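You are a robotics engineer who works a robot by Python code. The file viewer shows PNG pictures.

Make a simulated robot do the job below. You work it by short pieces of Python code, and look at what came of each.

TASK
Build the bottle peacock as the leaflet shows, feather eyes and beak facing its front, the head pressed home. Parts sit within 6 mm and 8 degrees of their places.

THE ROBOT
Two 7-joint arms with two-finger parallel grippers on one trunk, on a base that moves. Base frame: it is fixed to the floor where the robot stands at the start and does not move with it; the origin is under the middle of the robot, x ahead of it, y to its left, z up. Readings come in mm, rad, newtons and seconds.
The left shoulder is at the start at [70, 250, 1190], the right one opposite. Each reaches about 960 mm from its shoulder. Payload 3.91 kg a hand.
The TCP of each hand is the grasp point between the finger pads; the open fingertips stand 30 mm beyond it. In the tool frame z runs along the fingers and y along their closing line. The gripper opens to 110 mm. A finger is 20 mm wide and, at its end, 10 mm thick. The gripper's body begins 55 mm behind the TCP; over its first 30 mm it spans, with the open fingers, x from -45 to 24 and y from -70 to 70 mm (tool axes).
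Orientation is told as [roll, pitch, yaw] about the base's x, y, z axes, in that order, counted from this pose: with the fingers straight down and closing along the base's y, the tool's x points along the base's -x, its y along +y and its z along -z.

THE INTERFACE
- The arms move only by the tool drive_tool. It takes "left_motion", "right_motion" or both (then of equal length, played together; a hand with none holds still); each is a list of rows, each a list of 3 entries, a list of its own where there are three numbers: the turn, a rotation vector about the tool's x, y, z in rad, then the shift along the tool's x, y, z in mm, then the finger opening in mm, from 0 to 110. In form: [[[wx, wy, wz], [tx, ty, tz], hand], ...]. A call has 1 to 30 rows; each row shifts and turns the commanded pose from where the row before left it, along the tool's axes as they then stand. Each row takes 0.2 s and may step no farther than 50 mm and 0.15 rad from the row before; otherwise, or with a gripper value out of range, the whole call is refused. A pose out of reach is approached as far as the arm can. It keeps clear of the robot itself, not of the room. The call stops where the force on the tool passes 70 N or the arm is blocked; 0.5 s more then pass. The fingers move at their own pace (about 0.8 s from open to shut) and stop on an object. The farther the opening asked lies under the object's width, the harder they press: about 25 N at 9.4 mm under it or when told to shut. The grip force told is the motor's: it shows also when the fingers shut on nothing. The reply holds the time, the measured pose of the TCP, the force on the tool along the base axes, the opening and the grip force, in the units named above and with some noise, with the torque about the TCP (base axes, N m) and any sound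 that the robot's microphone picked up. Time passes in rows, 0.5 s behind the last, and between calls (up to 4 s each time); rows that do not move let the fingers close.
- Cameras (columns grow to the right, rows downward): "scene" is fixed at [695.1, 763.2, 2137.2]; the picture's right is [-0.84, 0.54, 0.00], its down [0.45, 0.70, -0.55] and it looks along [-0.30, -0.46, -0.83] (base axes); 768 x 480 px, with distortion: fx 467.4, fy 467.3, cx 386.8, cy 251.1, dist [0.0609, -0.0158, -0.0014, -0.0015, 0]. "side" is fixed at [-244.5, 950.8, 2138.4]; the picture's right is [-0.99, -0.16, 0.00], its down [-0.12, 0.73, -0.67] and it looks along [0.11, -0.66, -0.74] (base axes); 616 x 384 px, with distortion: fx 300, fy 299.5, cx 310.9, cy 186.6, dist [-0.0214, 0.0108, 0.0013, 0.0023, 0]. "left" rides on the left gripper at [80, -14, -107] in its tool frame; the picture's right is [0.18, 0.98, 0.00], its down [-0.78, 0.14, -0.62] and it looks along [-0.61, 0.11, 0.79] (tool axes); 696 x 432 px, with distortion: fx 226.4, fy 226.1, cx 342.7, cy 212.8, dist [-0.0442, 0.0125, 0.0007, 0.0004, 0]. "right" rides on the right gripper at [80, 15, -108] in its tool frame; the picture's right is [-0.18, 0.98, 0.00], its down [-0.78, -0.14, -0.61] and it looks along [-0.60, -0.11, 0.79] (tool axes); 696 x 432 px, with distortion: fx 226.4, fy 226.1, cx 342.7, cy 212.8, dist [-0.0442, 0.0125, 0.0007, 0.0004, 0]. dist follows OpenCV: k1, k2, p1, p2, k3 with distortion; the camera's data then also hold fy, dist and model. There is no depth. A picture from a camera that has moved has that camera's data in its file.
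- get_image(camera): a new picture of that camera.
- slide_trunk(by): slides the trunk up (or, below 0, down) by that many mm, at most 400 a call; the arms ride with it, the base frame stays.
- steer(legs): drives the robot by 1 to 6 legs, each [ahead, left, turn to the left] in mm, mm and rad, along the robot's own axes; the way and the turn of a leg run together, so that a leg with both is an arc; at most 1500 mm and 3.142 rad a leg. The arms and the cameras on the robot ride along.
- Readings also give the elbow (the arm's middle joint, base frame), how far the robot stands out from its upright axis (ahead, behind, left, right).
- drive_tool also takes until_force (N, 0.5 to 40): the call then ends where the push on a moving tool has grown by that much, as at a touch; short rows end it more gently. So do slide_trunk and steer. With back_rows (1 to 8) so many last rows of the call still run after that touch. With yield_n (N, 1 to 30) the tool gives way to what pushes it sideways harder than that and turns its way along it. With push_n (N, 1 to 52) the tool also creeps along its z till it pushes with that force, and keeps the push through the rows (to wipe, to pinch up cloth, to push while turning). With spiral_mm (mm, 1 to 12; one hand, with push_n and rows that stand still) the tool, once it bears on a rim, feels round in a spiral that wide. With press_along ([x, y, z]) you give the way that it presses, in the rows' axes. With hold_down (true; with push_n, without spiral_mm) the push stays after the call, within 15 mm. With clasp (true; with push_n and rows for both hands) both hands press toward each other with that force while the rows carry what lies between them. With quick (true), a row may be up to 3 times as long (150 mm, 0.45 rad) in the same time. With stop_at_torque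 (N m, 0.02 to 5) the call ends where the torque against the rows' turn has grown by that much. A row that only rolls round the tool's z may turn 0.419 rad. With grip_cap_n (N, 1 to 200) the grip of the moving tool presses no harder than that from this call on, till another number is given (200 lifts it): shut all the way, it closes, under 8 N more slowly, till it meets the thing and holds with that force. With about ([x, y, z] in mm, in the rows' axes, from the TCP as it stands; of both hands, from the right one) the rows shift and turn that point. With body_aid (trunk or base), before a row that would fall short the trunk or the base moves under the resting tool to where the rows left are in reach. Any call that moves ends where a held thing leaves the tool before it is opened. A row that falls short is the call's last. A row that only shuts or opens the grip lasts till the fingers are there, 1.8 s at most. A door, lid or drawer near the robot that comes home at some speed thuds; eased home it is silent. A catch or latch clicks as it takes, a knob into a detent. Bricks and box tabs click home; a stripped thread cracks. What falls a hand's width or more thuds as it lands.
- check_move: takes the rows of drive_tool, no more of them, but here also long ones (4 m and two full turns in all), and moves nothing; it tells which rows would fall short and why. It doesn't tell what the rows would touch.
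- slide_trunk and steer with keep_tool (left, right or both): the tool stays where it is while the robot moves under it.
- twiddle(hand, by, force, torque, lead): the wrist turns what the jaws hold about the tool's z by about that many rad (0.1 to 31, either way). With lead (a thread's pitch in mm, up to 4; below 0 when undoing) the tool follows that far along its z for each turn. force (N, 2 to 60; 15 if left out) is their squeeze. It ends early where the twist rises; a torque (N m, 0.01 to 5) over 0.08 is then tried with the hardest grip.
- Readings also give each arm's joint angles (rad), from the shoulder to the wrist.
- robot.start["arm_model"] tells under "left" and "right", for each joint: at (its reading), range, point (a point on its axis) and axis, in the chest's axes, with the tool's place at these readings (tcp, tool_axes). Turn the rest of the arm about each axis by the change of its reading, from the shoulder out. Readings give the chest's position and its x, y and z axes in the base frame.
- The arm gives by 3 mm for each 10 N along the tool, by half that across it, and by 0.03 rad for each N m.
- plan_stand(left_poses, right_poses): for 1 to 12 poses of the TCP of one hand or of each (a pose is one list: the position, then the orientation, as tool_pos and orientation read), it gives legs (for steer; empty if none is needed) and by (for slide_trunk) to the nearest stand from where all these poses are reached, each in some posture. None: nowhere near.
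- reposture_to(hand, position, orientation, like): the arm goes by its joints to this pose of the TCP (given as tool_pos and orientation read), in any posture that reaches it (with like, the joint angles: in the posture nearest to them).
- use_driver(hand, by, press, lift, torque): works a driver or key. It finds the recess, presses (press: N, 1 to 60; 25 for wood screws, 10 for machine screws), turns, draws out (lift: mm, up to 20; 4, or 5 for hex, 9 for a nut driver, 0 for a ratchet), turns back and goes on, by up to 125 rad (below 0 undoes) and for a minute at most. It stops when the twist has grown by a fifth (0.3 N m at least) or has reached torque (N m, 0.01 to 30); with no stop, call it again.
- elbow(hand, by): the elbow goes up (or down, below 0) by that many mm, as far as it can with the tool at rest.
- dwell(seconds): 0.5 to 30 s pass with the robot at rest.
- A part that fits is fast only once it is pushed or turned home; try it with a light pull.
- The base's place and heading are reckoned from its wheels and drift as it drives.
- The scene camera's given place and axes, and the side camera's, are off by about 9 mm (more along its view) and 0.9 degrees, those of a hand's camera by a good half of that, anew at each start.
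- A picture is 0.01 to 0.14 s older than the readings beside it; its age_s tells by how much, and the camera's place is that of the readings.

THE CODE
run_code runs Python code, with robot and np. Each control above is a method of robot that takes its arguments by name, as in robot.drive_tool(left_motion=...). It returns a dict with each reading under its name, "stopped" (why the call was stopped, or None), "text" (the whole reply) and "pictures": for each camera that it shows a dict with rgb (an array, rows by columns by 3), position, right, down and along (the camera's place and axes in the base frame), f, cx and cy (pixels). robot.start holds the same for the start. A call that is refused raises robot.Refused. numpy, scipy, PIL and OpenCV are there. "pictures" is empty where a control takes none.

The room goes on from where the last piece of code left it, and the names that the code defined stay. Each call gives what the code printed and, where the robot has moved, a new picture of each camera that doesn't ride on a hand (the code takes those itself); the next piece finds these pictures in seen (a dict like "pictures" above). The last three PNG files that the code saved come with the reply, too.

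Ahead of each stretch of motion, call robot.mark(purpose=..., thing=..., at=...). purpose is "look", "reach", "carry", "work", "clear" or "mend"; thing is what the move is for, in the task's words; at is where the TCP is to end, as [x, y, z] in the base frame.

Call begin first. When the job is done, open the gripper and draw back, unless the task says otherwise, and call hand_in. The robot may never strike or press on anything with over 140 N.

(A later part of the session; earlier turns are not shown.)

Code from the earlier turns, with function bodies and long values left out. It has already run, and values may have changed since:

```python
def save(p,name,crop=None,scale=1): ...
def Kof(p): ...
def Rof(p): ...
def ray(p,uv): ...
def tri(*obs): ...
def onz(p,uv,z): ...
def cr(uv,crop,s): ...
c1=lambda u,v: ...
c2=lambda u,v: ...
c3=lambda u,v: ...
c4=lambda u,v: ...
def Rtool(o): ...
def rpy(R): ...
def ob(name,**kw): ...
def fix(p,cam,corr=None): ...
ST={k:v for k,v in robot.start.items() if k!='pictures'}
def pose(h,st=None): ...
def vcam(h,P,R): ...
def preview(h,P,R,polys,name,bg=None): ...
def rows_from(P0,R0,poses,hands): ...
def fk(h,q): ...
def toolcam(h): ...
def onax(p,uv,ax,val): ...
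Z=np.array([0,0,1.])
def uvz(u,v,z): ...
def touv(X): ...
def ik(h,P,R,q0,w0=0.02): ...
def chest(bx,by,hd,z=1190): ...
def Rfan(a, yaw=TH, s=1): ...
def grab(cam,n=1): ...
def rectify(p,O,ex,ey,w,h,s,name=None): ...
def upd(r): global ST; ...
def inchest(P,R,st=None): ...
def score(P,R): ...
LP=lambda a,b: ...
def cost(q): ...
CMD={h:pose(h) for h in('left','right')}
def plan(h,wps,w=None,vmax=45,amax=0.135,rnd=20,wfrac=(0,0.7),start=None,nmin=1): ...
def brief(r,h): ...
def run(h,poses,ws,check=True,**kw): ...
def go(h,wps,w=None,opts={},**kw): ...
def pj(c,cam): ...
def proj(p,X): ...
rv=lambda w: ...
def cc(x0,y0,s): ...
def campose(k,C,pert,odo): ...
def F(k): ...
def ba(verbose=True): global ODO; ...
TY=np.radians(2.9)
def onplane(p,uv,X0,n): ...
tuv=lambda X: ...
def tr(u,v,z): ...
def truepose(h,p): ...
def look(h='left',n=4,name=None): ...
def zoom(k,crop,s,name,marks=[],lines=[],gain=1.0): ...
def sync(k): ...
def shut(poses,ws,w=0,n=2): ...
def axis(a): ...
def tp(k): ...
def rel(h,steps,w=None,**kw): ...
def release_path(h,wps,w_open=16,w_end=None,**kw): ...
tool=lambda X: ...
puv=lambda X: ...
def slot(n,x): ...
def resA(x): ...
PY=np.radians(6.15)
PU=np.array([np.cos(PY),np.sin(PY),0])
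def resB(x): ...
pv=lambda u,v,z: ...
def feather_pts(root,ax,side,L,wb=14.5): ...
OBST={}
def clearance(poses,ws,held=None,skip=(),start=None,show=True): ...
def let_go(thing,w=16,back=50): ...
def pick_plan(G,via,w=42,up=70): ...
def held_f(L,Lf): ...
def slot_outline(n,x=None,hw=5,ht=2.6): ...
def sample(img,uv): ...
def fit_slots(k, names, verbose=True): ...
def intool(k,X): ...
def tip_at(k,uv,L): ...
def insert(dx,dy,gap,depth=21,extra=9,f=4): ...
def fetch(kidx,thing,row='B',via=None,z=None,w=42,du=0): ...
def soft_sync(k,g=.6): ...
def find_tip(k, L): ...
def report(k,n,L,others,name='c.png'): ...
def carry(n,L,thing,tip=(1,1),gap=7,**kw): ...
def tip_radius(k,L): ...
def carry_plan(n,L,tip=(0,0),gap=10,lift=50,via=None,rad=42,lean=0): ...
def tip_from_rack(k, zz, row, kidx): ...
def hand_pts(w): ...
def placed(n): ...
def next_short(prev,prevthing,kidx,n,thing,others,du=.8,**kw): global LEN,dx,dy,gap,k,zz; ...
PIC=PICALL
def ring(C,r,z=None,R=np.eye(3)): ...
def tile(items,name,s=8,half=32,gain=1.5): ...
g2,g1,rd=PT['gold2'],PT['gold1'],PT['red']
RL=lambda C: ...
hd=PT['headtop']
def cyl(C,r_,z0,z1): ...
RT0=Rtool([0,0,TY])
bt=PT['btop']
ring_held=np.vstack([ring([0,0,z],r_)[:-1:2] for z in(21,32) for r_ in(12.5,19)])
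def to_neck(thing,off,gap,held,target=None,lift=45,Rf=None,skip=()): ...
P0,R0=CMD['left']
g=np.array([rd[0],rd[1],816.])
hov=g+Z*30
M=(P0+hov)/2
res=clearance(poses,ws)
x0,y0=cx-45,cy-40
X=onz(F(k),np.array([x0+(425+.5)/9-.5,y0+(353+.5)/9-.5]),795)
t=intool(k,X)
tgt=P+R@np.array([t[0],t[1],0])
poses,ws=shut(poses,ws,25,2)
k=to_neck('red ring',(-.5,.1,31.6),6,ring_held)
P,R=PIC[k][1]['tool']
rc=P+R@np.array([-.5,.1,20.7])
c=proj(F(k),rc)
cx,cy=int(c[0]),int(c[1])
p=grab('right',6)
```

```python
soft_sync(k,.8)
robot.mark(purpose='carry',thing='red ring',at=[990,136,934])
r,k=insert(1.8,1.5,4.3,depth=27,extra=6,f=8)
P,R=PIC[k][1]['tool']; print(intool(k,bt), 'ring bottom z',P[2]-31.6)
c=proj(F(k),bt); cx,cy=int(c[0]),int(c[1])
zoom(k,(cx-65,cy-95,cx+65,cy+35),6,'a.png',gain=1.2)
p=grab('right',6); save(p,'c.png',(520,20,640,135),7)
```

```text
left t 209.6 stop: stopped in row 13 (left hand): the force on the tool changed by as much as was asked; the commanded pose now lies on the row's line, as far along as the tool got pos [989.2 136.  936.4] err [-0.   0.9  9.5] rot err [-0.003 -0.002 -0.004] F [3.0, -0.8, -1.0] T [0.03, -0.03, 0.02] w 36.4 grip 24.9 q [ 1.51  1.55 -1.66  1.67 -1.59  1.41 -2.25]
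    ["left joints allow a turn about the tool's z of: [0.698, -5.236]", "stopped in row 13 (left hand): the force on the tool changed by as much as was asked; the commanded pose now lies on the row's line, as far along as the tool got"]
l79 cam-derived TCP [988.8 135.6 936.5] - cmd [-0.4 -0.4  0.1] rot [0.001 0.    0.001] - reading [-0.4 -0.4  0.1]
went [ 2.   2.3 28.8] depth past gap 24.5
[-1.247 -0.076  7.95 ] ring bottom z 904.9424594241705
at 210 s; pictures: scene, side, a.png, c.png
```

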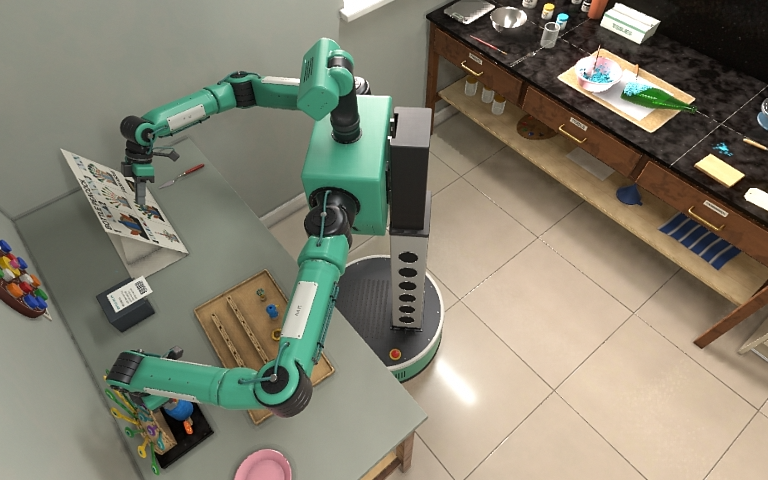

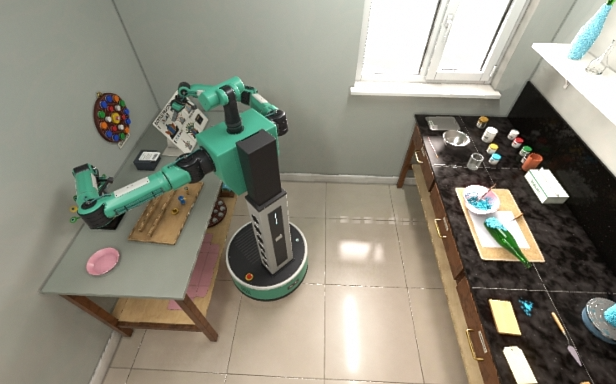

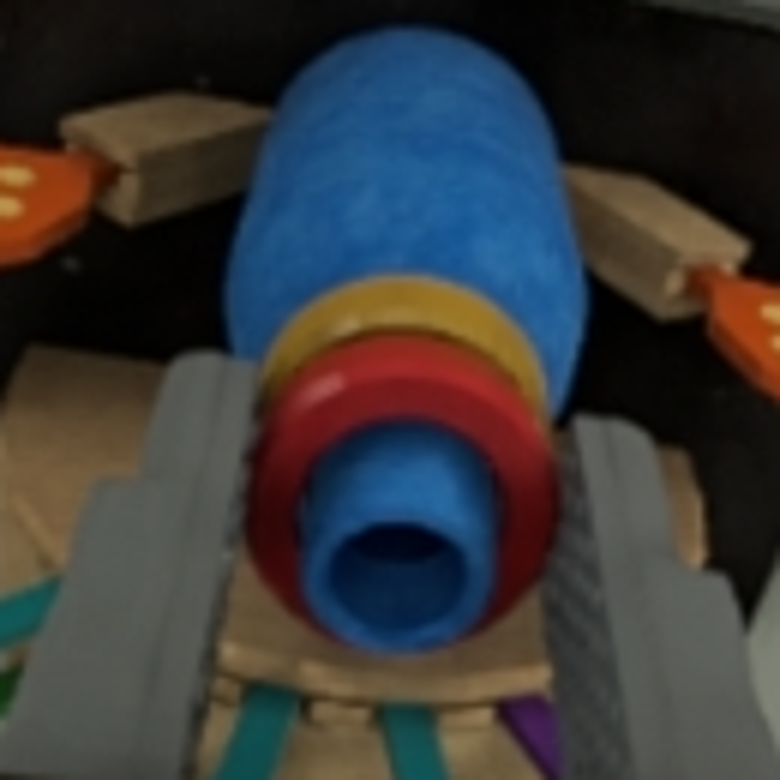

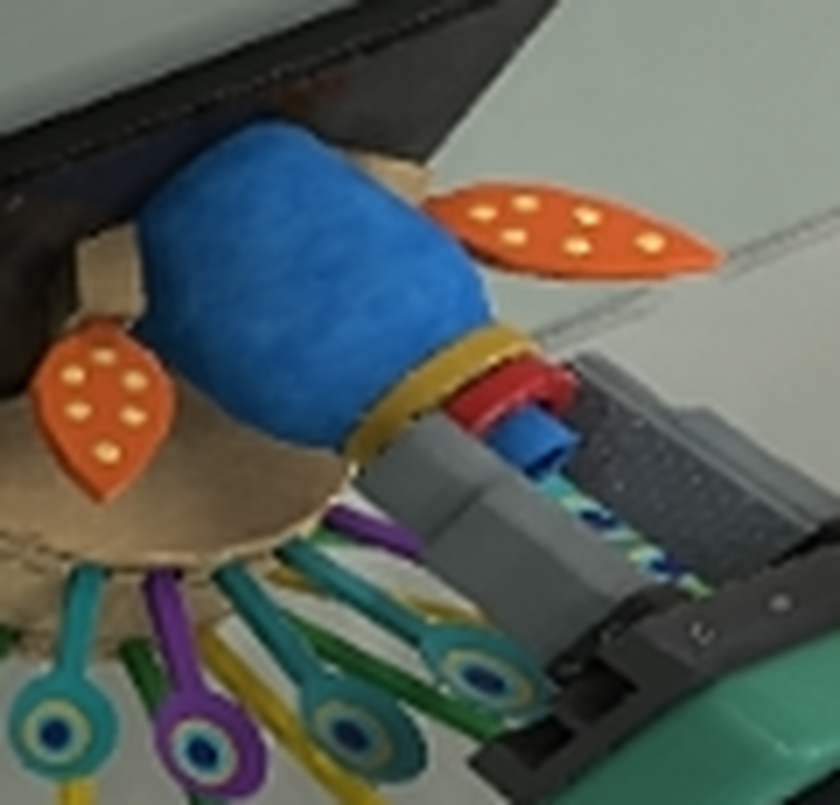

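```python
r=let_go('red ring',52,42)
P0,R0=CMD['left']
g=np.array([g1[0],g1[1],816.]); hov=g+Z*30
M=(P0+hov)/2; M[2]=965
poses,ws=plan('left',[(P0-PU*45+Z*6,R0),(M,RT0),(hov+Z*45,RT0),(hov,RT0)],w=56,rnd=25)
res=clearance(poses,ws); assert all(v[0]>5 for v in res.values())
robot.mark(purpose='reach',thing='second gold ring',at=g.round().tolist())
r=run('left',poses,ws); k=look()
rc=np.array([g1[0],g1[1],795.]); c=proj(F(k),rc); cx,cy=int(c[0]),int(c[1]); print(intool(k,rc))
zoom(k,(cx-45,cy-40,cx+45,cy+40),9,'a.png',lines=[ring(rc,12,795),ring(rc,18,795),ring(rc,19,784)],gain=1.2)
save(PIC[k][1],'b.png',(0,0,400,260),2.4)
p=grab('right',6); save(p,'c.png',(490,0,640,135),6)
```

```text
left t 211.0 stop: None pos [986.8 136.9 978.9] err [-2.5  1.9  0.4] rot err [-0.003 -0.002 -0.004] F [0.2, 0.4, 0.5] T [0.0, 0.01, 0.04] w 52.7 grip 0.1 q [ 1.55  1.56 -1.6   1.69 -1.58  1.52 -2.25]
    ["left joints allow a turn about the tool's z of: [0.698, -5.236]"]
clear {('hand', 'head'): (11.4, 10)}
Traceback (most recent call last):
  File "code95", line 8, in <module>
    r=run('left',poses,ws); k=look()
  File "code16", line 36, in run
    if 'every row is in reach' not in t: raise RuntimeError(t)
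                                         ^^^^^^^^^^^^^^^^^^^^^
RuntimeError: left hand would fall short: row 9 (row 9: joint 4 at its end (1 is at the shoulder); short by 34.0 mm and 0.0 rad; the last pose is in reach with the trunk moved by 50.0 mm; with body_aid the robot looks for a place from which the rows are in reach)
at 211 s; pictures: scene, side
```

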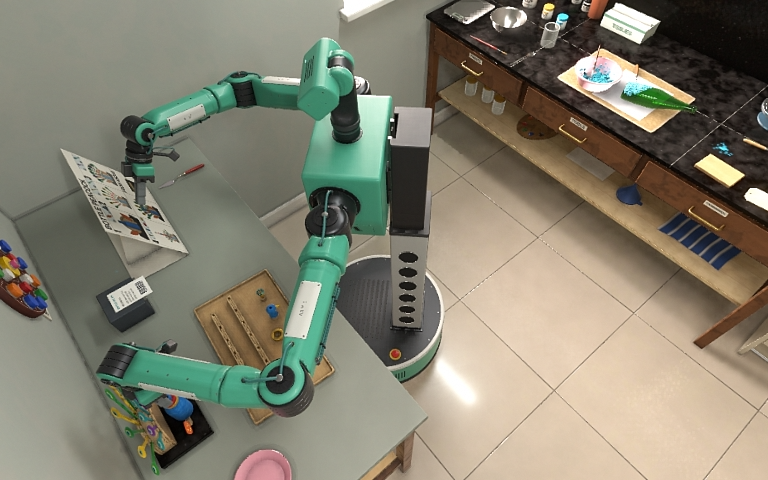

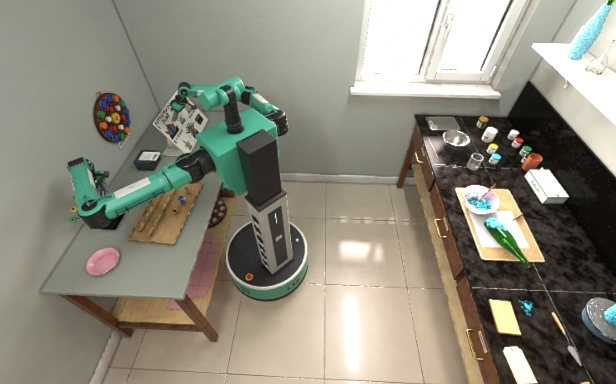

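```python
ty=np.radians(TY) if TY>1 else TY; py=np.radians(PY) if PY>1 else PY
poses_=[[g1[0],g1[1],816,0,0,ty],[g1[0],g1[1],890,0,0,ty],[hd[0],hd[1],845,0,0,ty],[hd[0],hd[1],915,0,0,ty],[658.5,-76,850,0,0,ty],[658.5,-76,915,0,0,ty],[990,136,945,0,0,py],[990,136,1040,0,0,py]]
print(robot.plan_stand(left_poses=[[float(v) for v in p] for p in poses_]))
am=robot.start['arm_model']['left']; print(am)
print({k:v for k,v in ST.items() if k not in('pictures','text')})
```

```text
{'stopped': None, 'text': 'legs: []\nby: 100.0', 'legs': [], 'by': 100.0, 'pictures': {}}
{'at': [1.4872, 0.89797, -1.06483, 1.76383, -1.53921, 2.01114, -2.28184], 'range': [[-1.15192, 2.96706], [-0.40143, 2.56563], [-2.56563, 2.56563], [0.03491, 2.51327], [-2.86234, 2.86234], [-2.00713, 2.00713], [-3.00197, 3.00197]], 'point': [[65.5, 173.8, 0.7], [65.5, 249.4, 0.7], [140.0, 343.3, -5.2], [328.4, 551.4, -10.4], [413.0, 483.5, 41.1], [560.9, 311.1, 149.2], [561.3, 311.1, 94.2]], 'axis': [[0.0, -1.0, -0.0005], [0.0797, -0.0005, 0.9968], [-0.6212, -0.7821, 0.0493], [0.3081, -0.3016, -0.9023], [-0.588, 0.6853, -0.4298], [0.7573, 0.6531, 0.0052], [-0.0065, -0.0005, 1.0]], 'slides': [False, False, False, False, False, False, False], 'tcp': [562.1, 311.2, -40.8], 'tool_axes': [[-1.0, -0.0005, -0.0065], [-0.0005, 1.0, 0.0005], [0.0065, 0.0005, -1.0]]}
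{'stopped': None, 'time': 211.0, 'left_tool_pos': [986.8, 136.9, 978.9], 'left_orientation': [-0.003, 0.0, 0.1], 'left_ft_force': [0.2, 0.4, 0.5], 'left_torque': [0.0, 0.01, 0.04], 'left_width': 52.7, 'left_grip_force': 0.1, 'left_joint angles': [1.548, 1.564, -1.595, 1.686, -1.578, 1.52, -2.251], 'left_elbow': [708.5, 386.8, 1189.0], 'right_tool_pos': [822.0, -434.0, 1070.6], 'right_orientation': [0.304, -0.504, -0.006], 'right_ft_force': [-0.7, 0.8, -0.2], 'right_torque': [0.02, 0.0, 0.01], 'right_width': 6.4, 'right_grip_force': 0.1, 'right_joint angles': [1.442, 0.25, -1.264, 1.358, -1.66, 1.234, -2.82], 'right_elbow': [391.2, -608.3, 1147.4], 'trunk travel left (down, up)': [-626.0, 314.0], 'robot x, y, heading': [227.9, -68.7, -0.667], 'stands out': [736.0, 290.0, 710.0, 409.0], 'chest position': [237.3, -68.5, 1191.1], 'chest axes': [[0.7854, -0.619, -0.0036], [0.619, 0.7854, -0.0019], [0.004, -0.0007, 1.0]], 'arm_model': {'left': {'at': [1.4872, 0.89797, -1.06483, 1.76383, -1.53921, 2.01114, -2.28184], 'range': [[-1.15192, 2.96706], [-0.40143, 2.56563], [-2.56563, 2.56563], [0.03491, 2.51327], [-2.86234, 2.86234], [-2.00713, 2.00713], [-3.00197, 3.00197]], 'point': [[65.5, 173.8, 0.7], [65.5, 249.4, 0.7], [140.0, 343.3, -5.2], [328.4, 551.4, -10.4], [413.0, 483.5, 41.1], [560.9, 311.1, 149.2], [561.3, 311.1, 94.2]], 'axis': [[0.0, -1.0, -0.0005], [0.0797, -0.0005, 0.9968], [-0.6212, -0.7821, 0.0493], [0.3081, -0.3016, -0.9023], [-0.588, 0.6853, -0.4298], [0.7573, 0.6531, 0.0052], [-0.0065, -0.0005, 1.0]], 'slides': [False, False, False, False, False, False, False], 'tcp': [562.1, 311.2, -40.8], 'tool_axes': [[-1.0, -0.0005, -0.0065], [-0.0005, 1.0, 0.0005], [0.0065, 0.0005, -1.0]]}, 'right': {'at': [1.45578, 0.67666, -1.06552, 2.27853, -1.35228, 1.95651, -1.52053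], 'range': [[-1.15192, 2.96706], [-0.40143, 2.56563], [-2.56563, 2.56563], [0.03491, 2.51327], [-2.86234, 2.86234], [-2.00713, 2.00713], [-3.00197, 3.00197]], 'point': [[65.5, -175.0, 0.5], [65.5, -250.6, 0.5], [158.5, -325.7, -10.0], [387.4, -487.4, -25.9], [401.2, -378.5, 22.8], [388.8, -145.7, 117.4], [389.2, -145.7, 62.4]], 'axis': [[0.0, -1.0, -0.0005], [-0.1111, 0.0005, -0.9938], [0.7749, -0.6261, -0.0869], [-0.2041, -0.3779, 0.9031], [-0.0491, 0.9253, 0.3761], [-0.9987, -0.0502, -0.0067], [0.0067, 0.0002, -1.0]], 'slides': [False, False, False, False, False, False, False], 'tcp': [390.1, -145.7, -72.6], 'tool_axes': [[-1.0, -0.0001, -0.0067], [-0.0001, 1.0, 0.0002], [0.0067, 0.0002, -1.0]]}}, "right joints allow a turn about the tool's z of": [5.934, -0.175], "left joints allow a turn about the tool's z of": [0.698, -5.236], 'left_mean force': [-0.17, 0.17, 0.13], 'right_mean force': [0.08, -0.24, 0.27], 'stopped in row 12 (left hand)': "the force on the tool changed by as much as was asked; the commanded pose now lies on the row's line, as far along as the tool got", 'stopped in row 11 (left hand)': "the force on the tool changed by as much as was asked; the commanded pose now lies on the row's line, as far along as the tool got", 'stopped in row 15 (left hand)': "the force on the tool changed by as much as was asked; the commanded pose now lies on the row's line, as far along as the tool got", 'stopped in row 14 (left hand)': "the force on the tool changed by as much as was asked; the commanded pose now lies on the row's line, as far along as the tool got", 'stopped in row 13 (left hand)': "the force on the tool changed by as much as was asked; the commanded pose now lies on the row's line, as far along as the tool got", 'stopped in row 5 (left hand)': "the force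 on the tool changed by as much as was asked; the commanded pose now lies on the row's line, as far along as the tool got", 'stopped in row 7 (left hand)': "the force on the tool changed by as much as was asked; the commanded pose now lies on the row's line, as far along as the tool got", 'stopped in row 10 (left hand)': "the force on the tool changed by as much as was asked; the commanded pose now lies on the row's line, as far along as the tool got"}
at 211 s; pictures: scene, side
```

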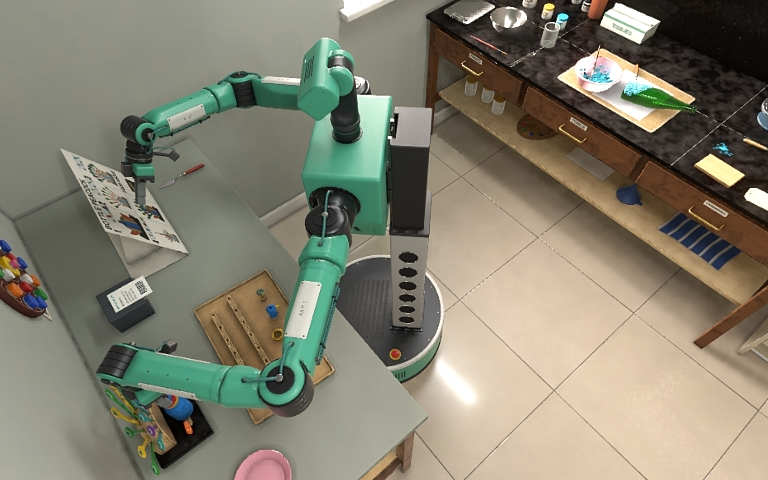

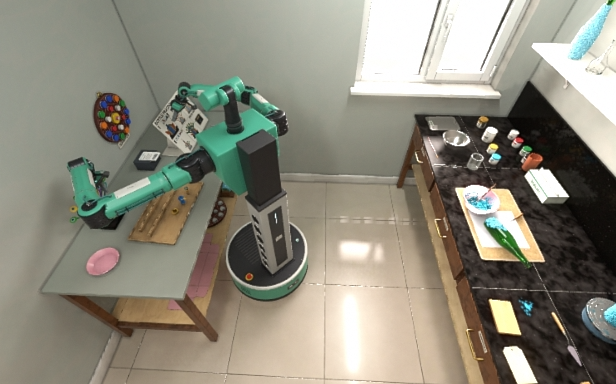

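```python
robot.mark(purpose='reach',thing='second gold ring',at=g.round().tolist())
r=upd(robot.slide_trunk(by=130,keep_tool='both')); print(r['stopped'],r['left_tool_pos'],r['left_orientation'],r['right_tool_pos'],r['chest position'],r['left_ft_force'],r['left_joint angles'])
CMD['left']=pose('left'); k=look(); soft_sync(k,1.)
P0,R0=CMD['left']
M=(P0+hov)/2; M[2]=955
poses,ws=plan('left',[(P0-PU*45+Z*4,R0),(M,RT0),(hov+Z*45,RT0),(hov,RT0)],w=56,rnd=25)
res=clearance(poses,ws); assert all(v[0]>5 for v in res.values())
r=run('left',poses,ws); k=look()
rc=np.array([g1[0],g1[1],795.]); c=proj(F(k),rc); cx,cy=int(c[0]),int(c[1]); print(intool(k,rc))
zoom(k,(cx-45,cy-40,cx+45,cy+40),9,'a.png',lines=[ring(rc,12,795),ring(rc,18,795),ring(rc,19,784)],gain=1.2)
save(PIC[k][1],'b.png',(0,0,400,260),2.4)
p=grab('right',6); save(p,'c.png',(490,0,640,135),6)
```

```text
None [986.9, 135.9, 977.4] [-0.003, 0.002, 0.1] [822.3, -433.9, 1070.1] [236.8, -68.0, 1320.0] [0.0, -0.5, 0.4] [1.375, 1.496, -1.751, 1.611, -1.604, 1.192, -2.25]
l80 cam-derived TCP [987.3 136.  978.7] - cmd [0.4 0.1 1.3] rot [-0.    -0.001  0.   ] - reading [0.4 0.1 1.3]
clear {('hand', 'head'): (11.4, 10)}
left t 216.3 stop: None pos [673.9  65.7 846. ] err [-0.4 -0.1  0. ] rot err [ 0.006 -0.001 -0.002] F [0.4, -0.4, 0.6] T [-0.01, 0.03, 0.03] w 55.4 grip 0.1 q [ 1.01  1.39 -2.02  2.26 -2.43  0.95 -1.23]
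    ["left joints allow a turn about the tool's z of: [1.92, -4.189]"]
l81 cam-derived TCP [673.9  66.6 845.6] - cmd [-0.3  0.8 -0.4] rot [ 0.007 -0.001  0.001] - reading [ 0.   0.9 -0.4]
[-0.254 -1.191 50.574]
at 216 s; pictures: scene, side, a.png, b.png, c.png
```

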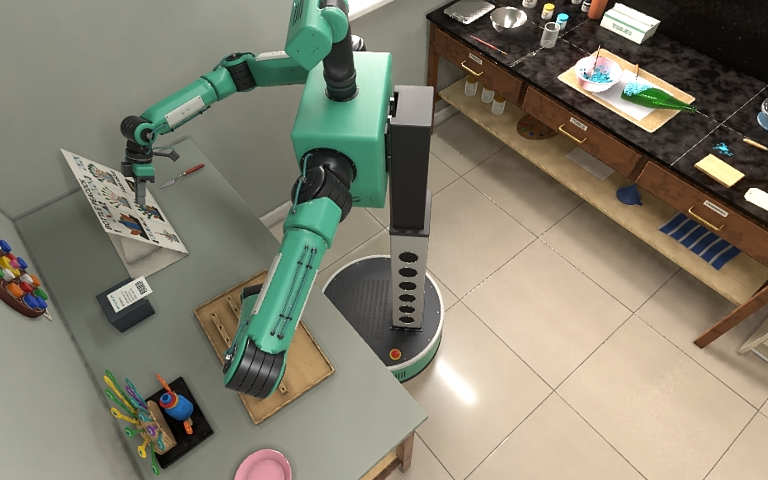

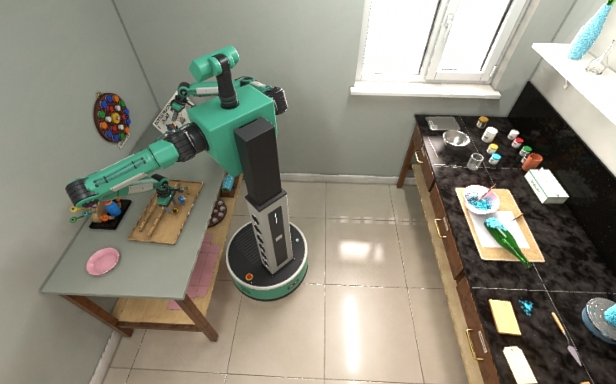

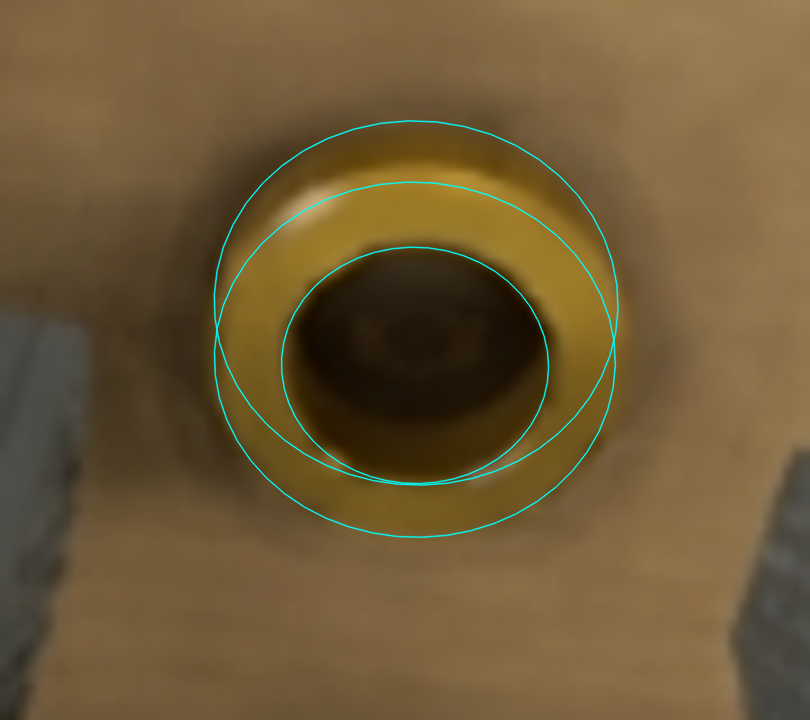

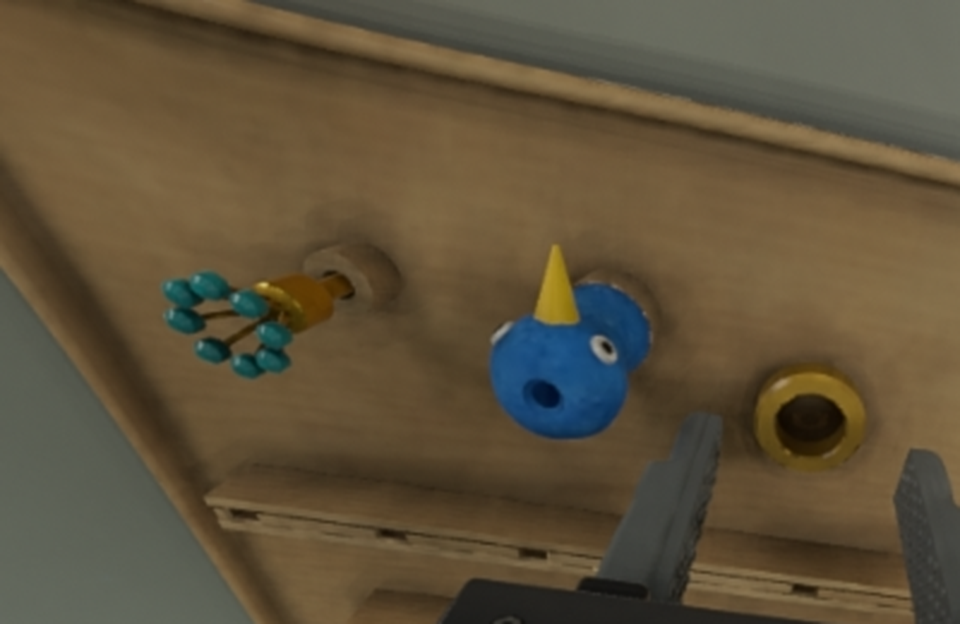

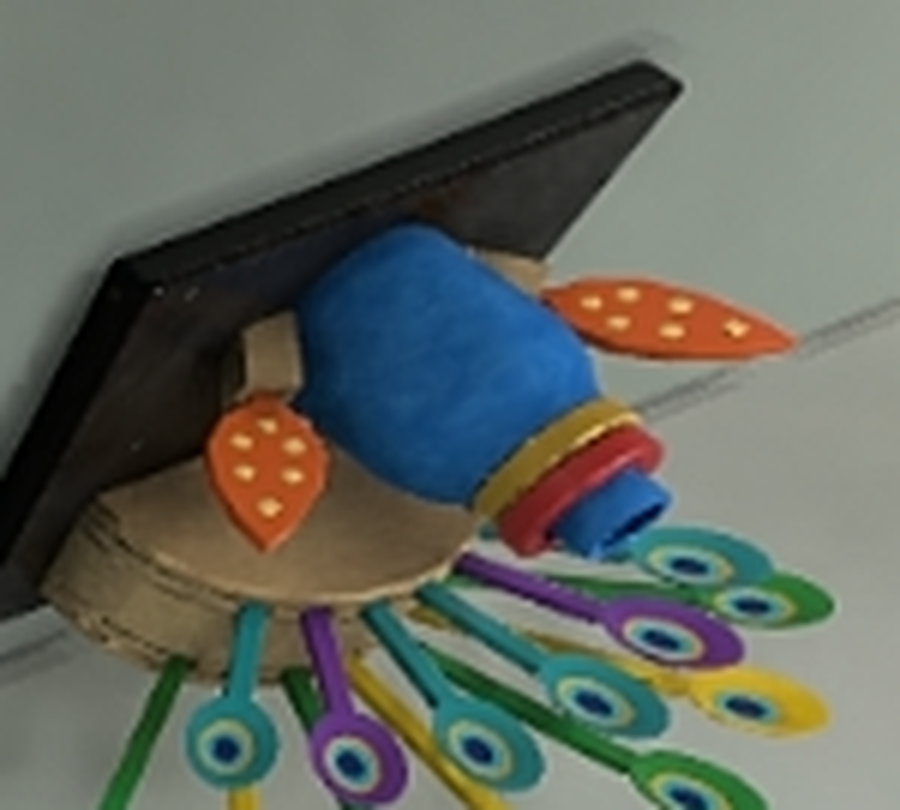

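```python
print(ST['left_elbow'])
x0,y0=cx-45,cy-40
X=onz(F(k),np.array([x0+(421+.5)/9-.5,y0+(362+.5)/9-.5]),795); t=intool(k,X); print(X,t)
soft_sync(k,.6)
P,R=CMD['left']
tgt=P+R@np.array([t[0],t[1]+.2,0]); tgt[2]=816
poses,ws=plan('left',[(tgt,RT0)],w=54,vmax=18); poses,ws=shut(poses,ws,25,2)
res=clearance(poses,ws); assert all(v[0]>5 for v in res.values())
r=run('left',poses,ws); k=look()
P,R=PIC[k][1]['tool']; rc=P+R@np.array([0,.2,20.7]); c=proj(F(k),rc); cx,cy=int(c[0]),int(c[1])
zoom(k,(cx-45,cy-40,cx+45,cy+40),9,'a.png',lines=[ring(rc,12,rc[2]),ring(rc,19,rc[2]-5)],gain=1.3)
save(PIC[k][1],'b.png',(0,20,300,220),3.2)
```

```text
[740.0, 348.0, 1266.5]
[673.41   66.184 795.   ] [ 0.596 -0.759 50.576]
clear {('hand', 'head'): (11.5, 1)}
left t 217.8 stop: None pos [673.6  65.6 816.3] err [0.1 0.2 0.3] rot err [0.007 0.002 0.   ] F [0.8, 0.6, 0.2] T [0.03, 0.01, 0.02] w 37.9 grip 24.7 q [ 0.96  1.33 -2.03  2.19 -2.47  0.9  -1.2 ]
    ["left joints allow a turn about the tool's z of: [1.92, -4.363]"]
l82 cam-derived TCP [674.5  64.9 815.8] - cmd [ 1.  -0.5 -0.2] rot [0.004 0.002 0.   ] - reading [ 0.9 -0.7 -0.5]
at 218 s; pictures: scene, side, a.png, b.png
```

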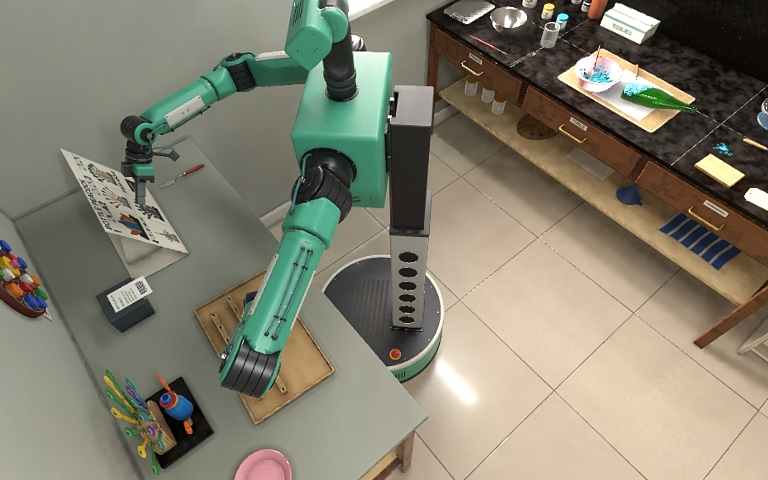

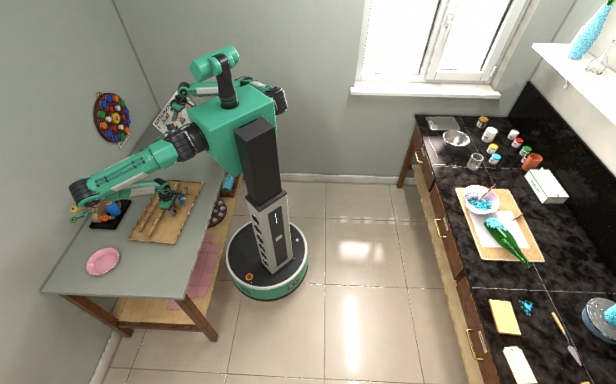

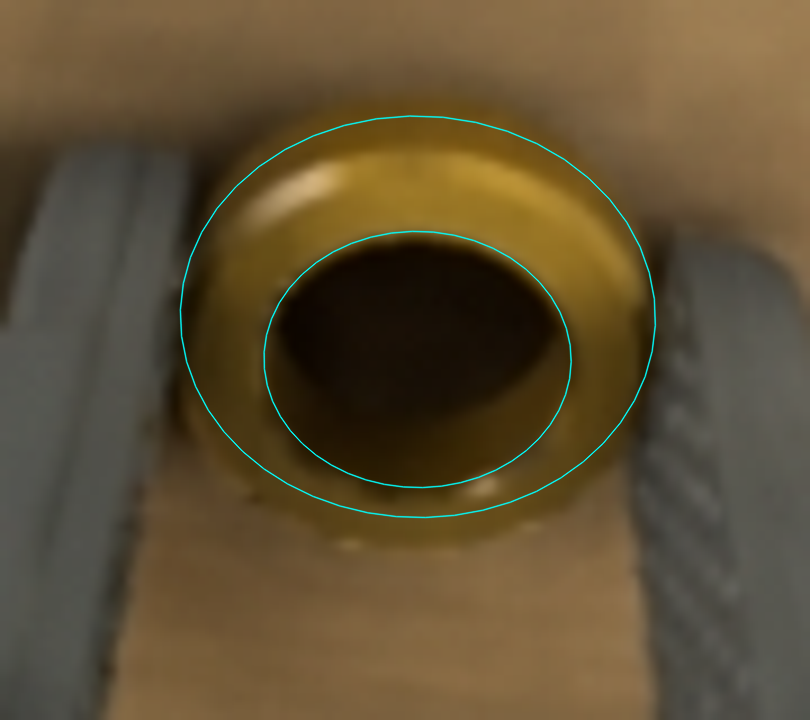

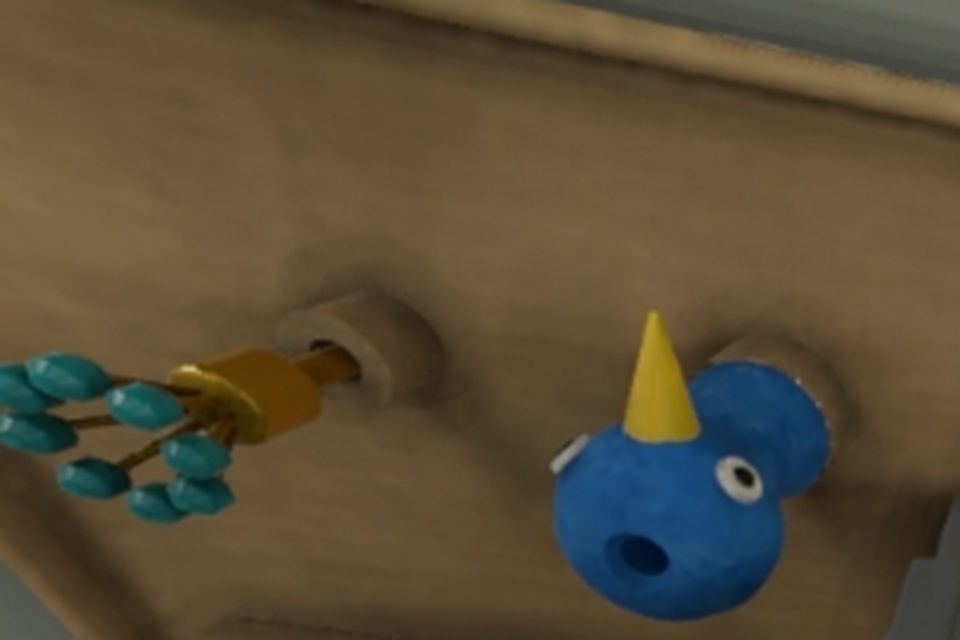

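```python
soft_sync(k,.6)
k=to_neck('second gold ring',(-.4,.1,32),6,ring_held)
P,R=PIC[k][1]['tool']; print(intool(k,bt))
rc=P+R@np.array([-.4,.1,20.7]); c=proj(F(k),rc); cx,cy=int(c[0]),int(c[1])
zoom(k,(cx-45,cy-55,cx+45,cy+30),10,'a.png',gain=1.3)
zoom(k,(cx-45,cy-55,cx+45,cy+30),10,'b.png',lines=[ring(bt,11,bt[2]),ring(bt,8,bt[2]),ring(rc,12,rc[2]),ring(rc,19,rc[2]-5)],gain=1.3)
p=grab('right',6); save(p,'c.png',(520,20,640,135),7)
```

```text
clear {('hand', 'bottle'): (8.7, 10), ('held', 'bottle'): (6.6, 10)}
left t 220.5 stop: None pos [988.7 137.1 968. ] err [-1.   1.6  1.4] rot err [-0.001 -0.    -0.   ] F [-0.2, -0.3, 0.7] T [0.0, 0.03, -0.02] w 37.9 grip 24.8 q [ 1.24  1.48 -1.63  1.59 -1.61  1.18 -2.25]
    ["left joints allow a turn about the tool's z of: [0.698, -5.236]"]
l83 cam-derived TCP [988.2 137.6 969.6] - cmd [-1.5  2.   3. ] rot [-0.004  0.    -0.001] - reading [-0.5  0.5  1.6]
[-1.66  -1.941 41.027]
at 220 s; pictures: scene, side, a.png, b.png, c.png
```

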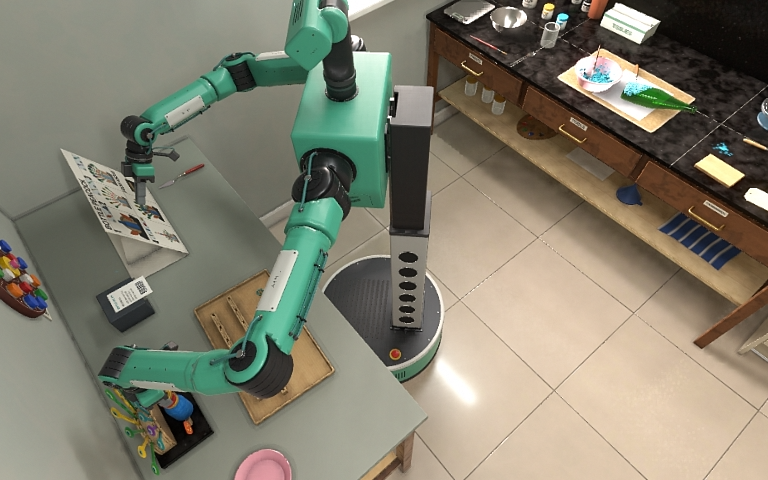

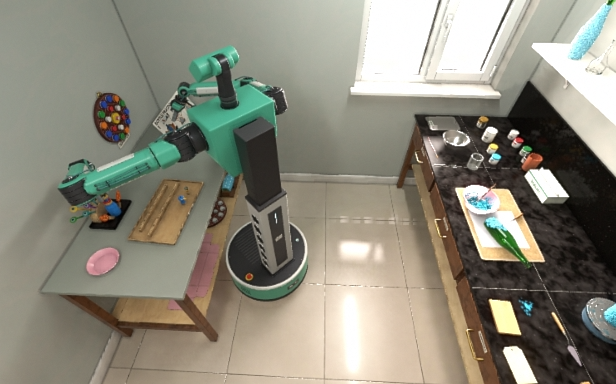

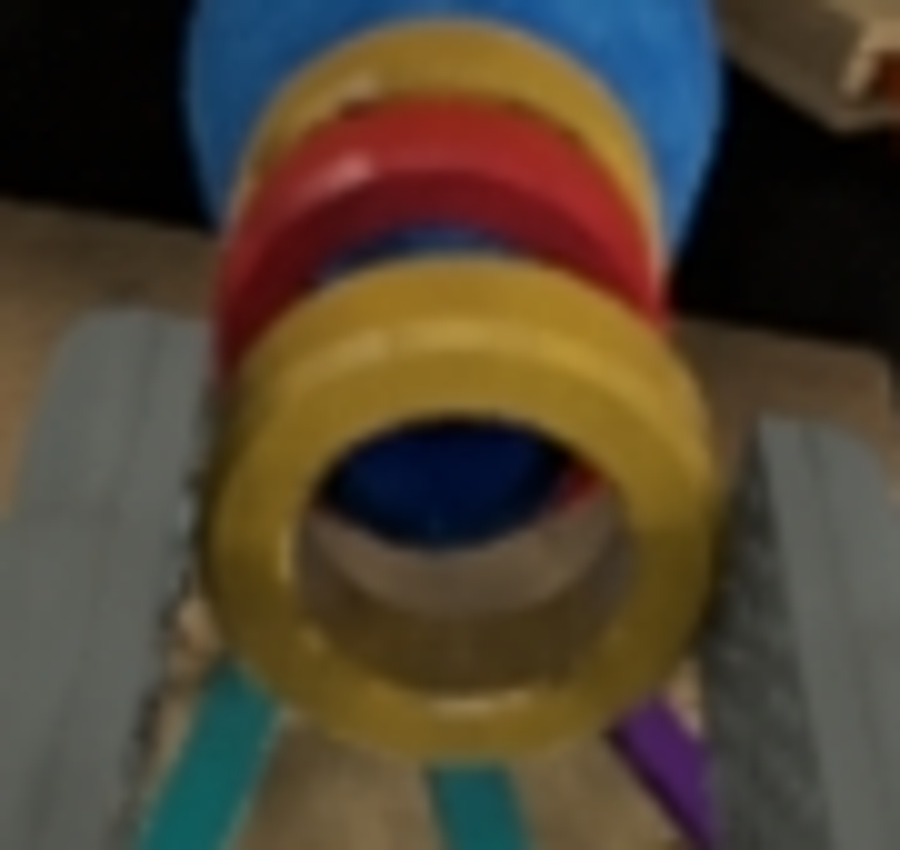

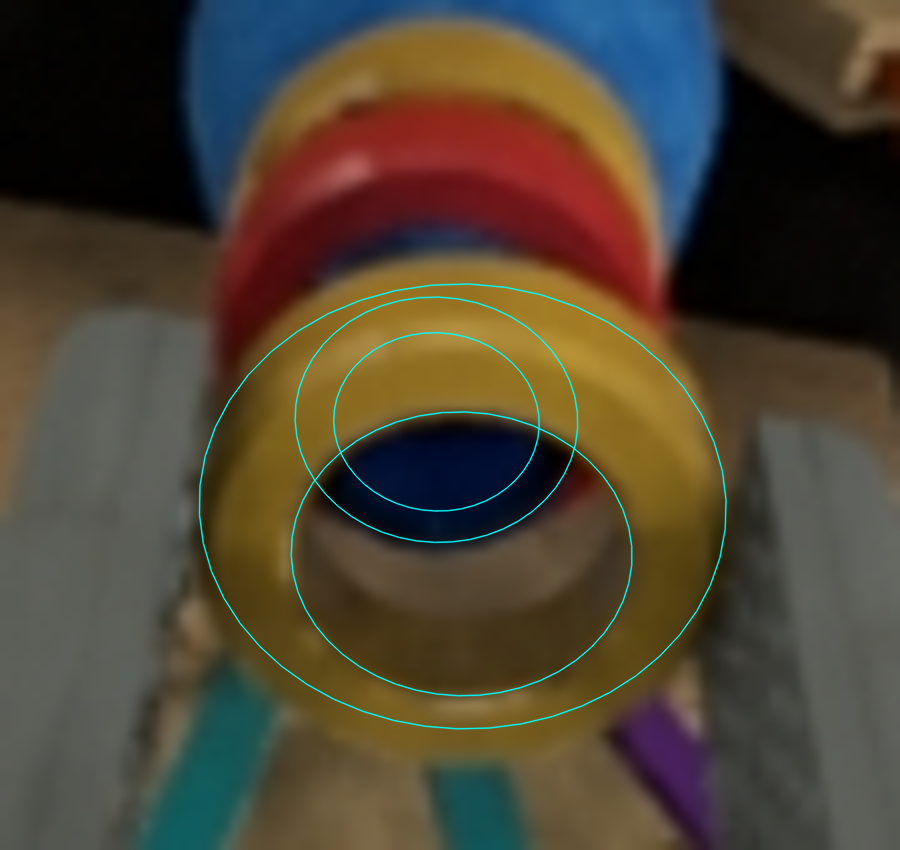

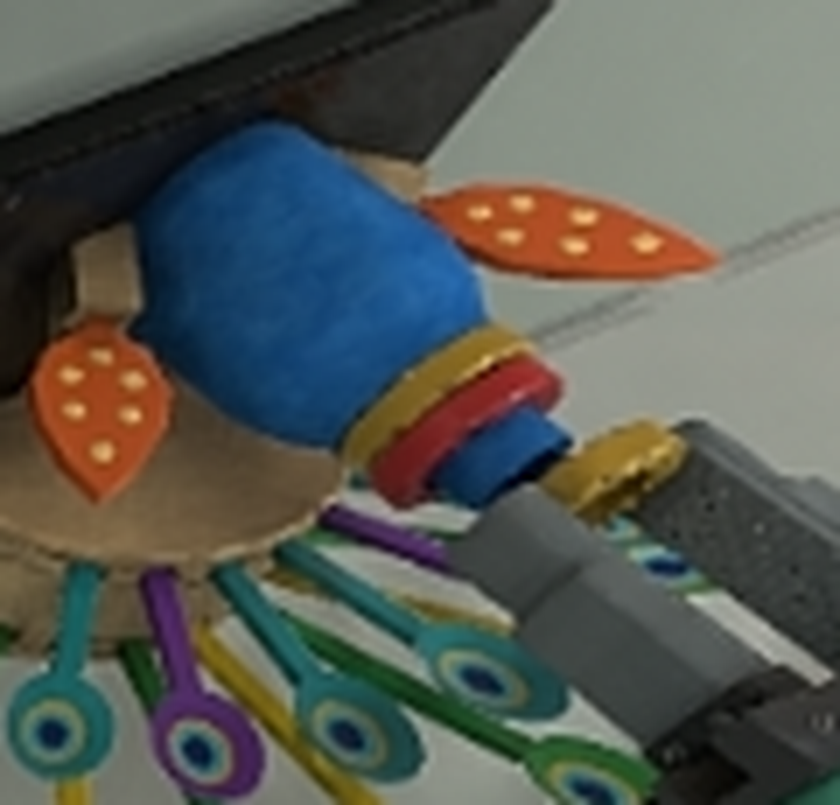

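```python
soft_sync(k,.8)
robot.mark(purpose='carry',thing='second gold ring',at=[990,136,947])
r,k=insert(-1.2,-1.9,7.5,depth=15,extra=6,f=8)
P,R=PIC[k][1]['tool']; print(intool(k,bt), 'ring bottom z',P[2]-32)
c=proj(F(k),bt); cx,cy=int(c[0]),int(c[1])
zoom(k,(cx-65,cy-85,cx+65,cy+35),6,'a.png',gain=1.2)
p=grab('right',6); save(p,'c.png',(520,20,640,135),7)
```

```text
left t 223.0 stop: stopped in row 10 (left hand): the force on the tool changed by as much as was asked; the commanded pose now lies on the row's line, as far along as the tool got pos [990.3 134.8 947.5] err [ 0.2 -0.4  8.6] rot err [ 0.    -0.001  0.   ] F [-1.3, 1.2, 1.6] T [0.02, -0.05, 0.03] w 37.9 grip 25.3 q [ 1.2   1.45 -1.64  1.56 -1.61  1.13 -2.25]
    ["left joints allow a turn about the tool's z of: [0.698, -5.236]", "stopped in row 10 (left hand): the force on the tool changed by as much as was asked; the commanded pose now lies on the row's line, as far along as the tool got"]
l84 cam-derived TCP [990.3 134.7 946.8] - cmd [-0.  -0.1 -0.7] rot [-0.001  0.003  0.   ] - reading [-0.  -0.1 -0.7]
went [-1.3 -2.3 21.2] depth past gap 13.7
[ 0.078  0.953 18.213] ring bottom z 914.8065206301015
at 223 s; pictures: scene, side, a.png, c.png
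```

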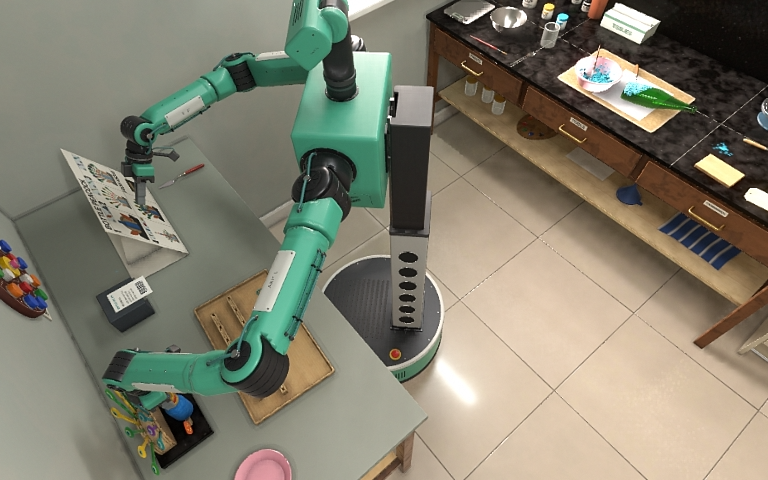

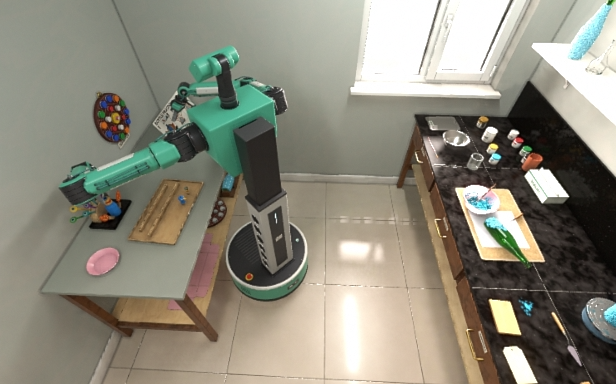

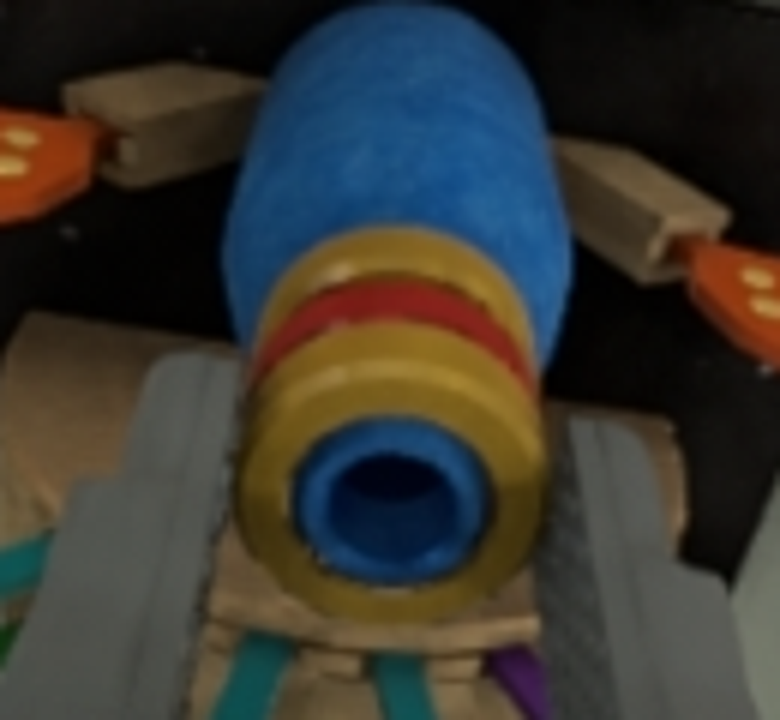

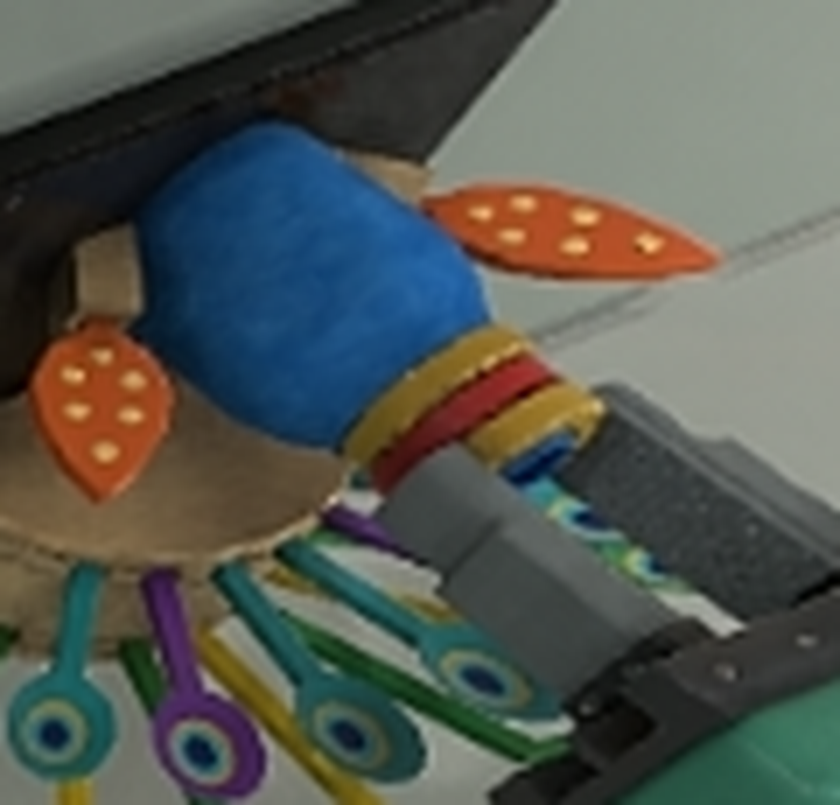

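```python
def sphere_outline(k,C,r):
    p=F(k); d=C-p['position']; D=np.linalg.norm(d); d/=D; a=np.cross(d,Z); a/=np.linalg.norm(a); b=np.cross(d,a)
    rr=r*np.sqrt(1-(r/D)**2); c=C-d*r*r/D
    return [c+rr*(a*np.cos(t)+b*np.sin(t)) for t in np.linspace(0,2*np.pi,48)]
H=np.array([hd[0],hd[1],830.])
CR={}
for kk,nm in (('l81','a.png'),('l82','b.png'),('l77','c.png')):
    c=proj(F(kk),H-Z*8); x0,y0=int(c[0])-60,int(c[1])-55; x0=max(x0,0); CR[kk]=(x0,y0); print(kk,x0,y0)
    zoom(kk,(x0,y0,x0+120,y0+110),8,nm,lines=[sphere_outline(kk,H,15.5),ring(H,14,799),ring(H,3.5,845)],marks=[np.array([624.5,-2.7,829])],gain=1.4)
```

```text
l81 178 95
l82 161 116
l77 0 20
at 223 s; pictures: a.png, b.png, c.png
```

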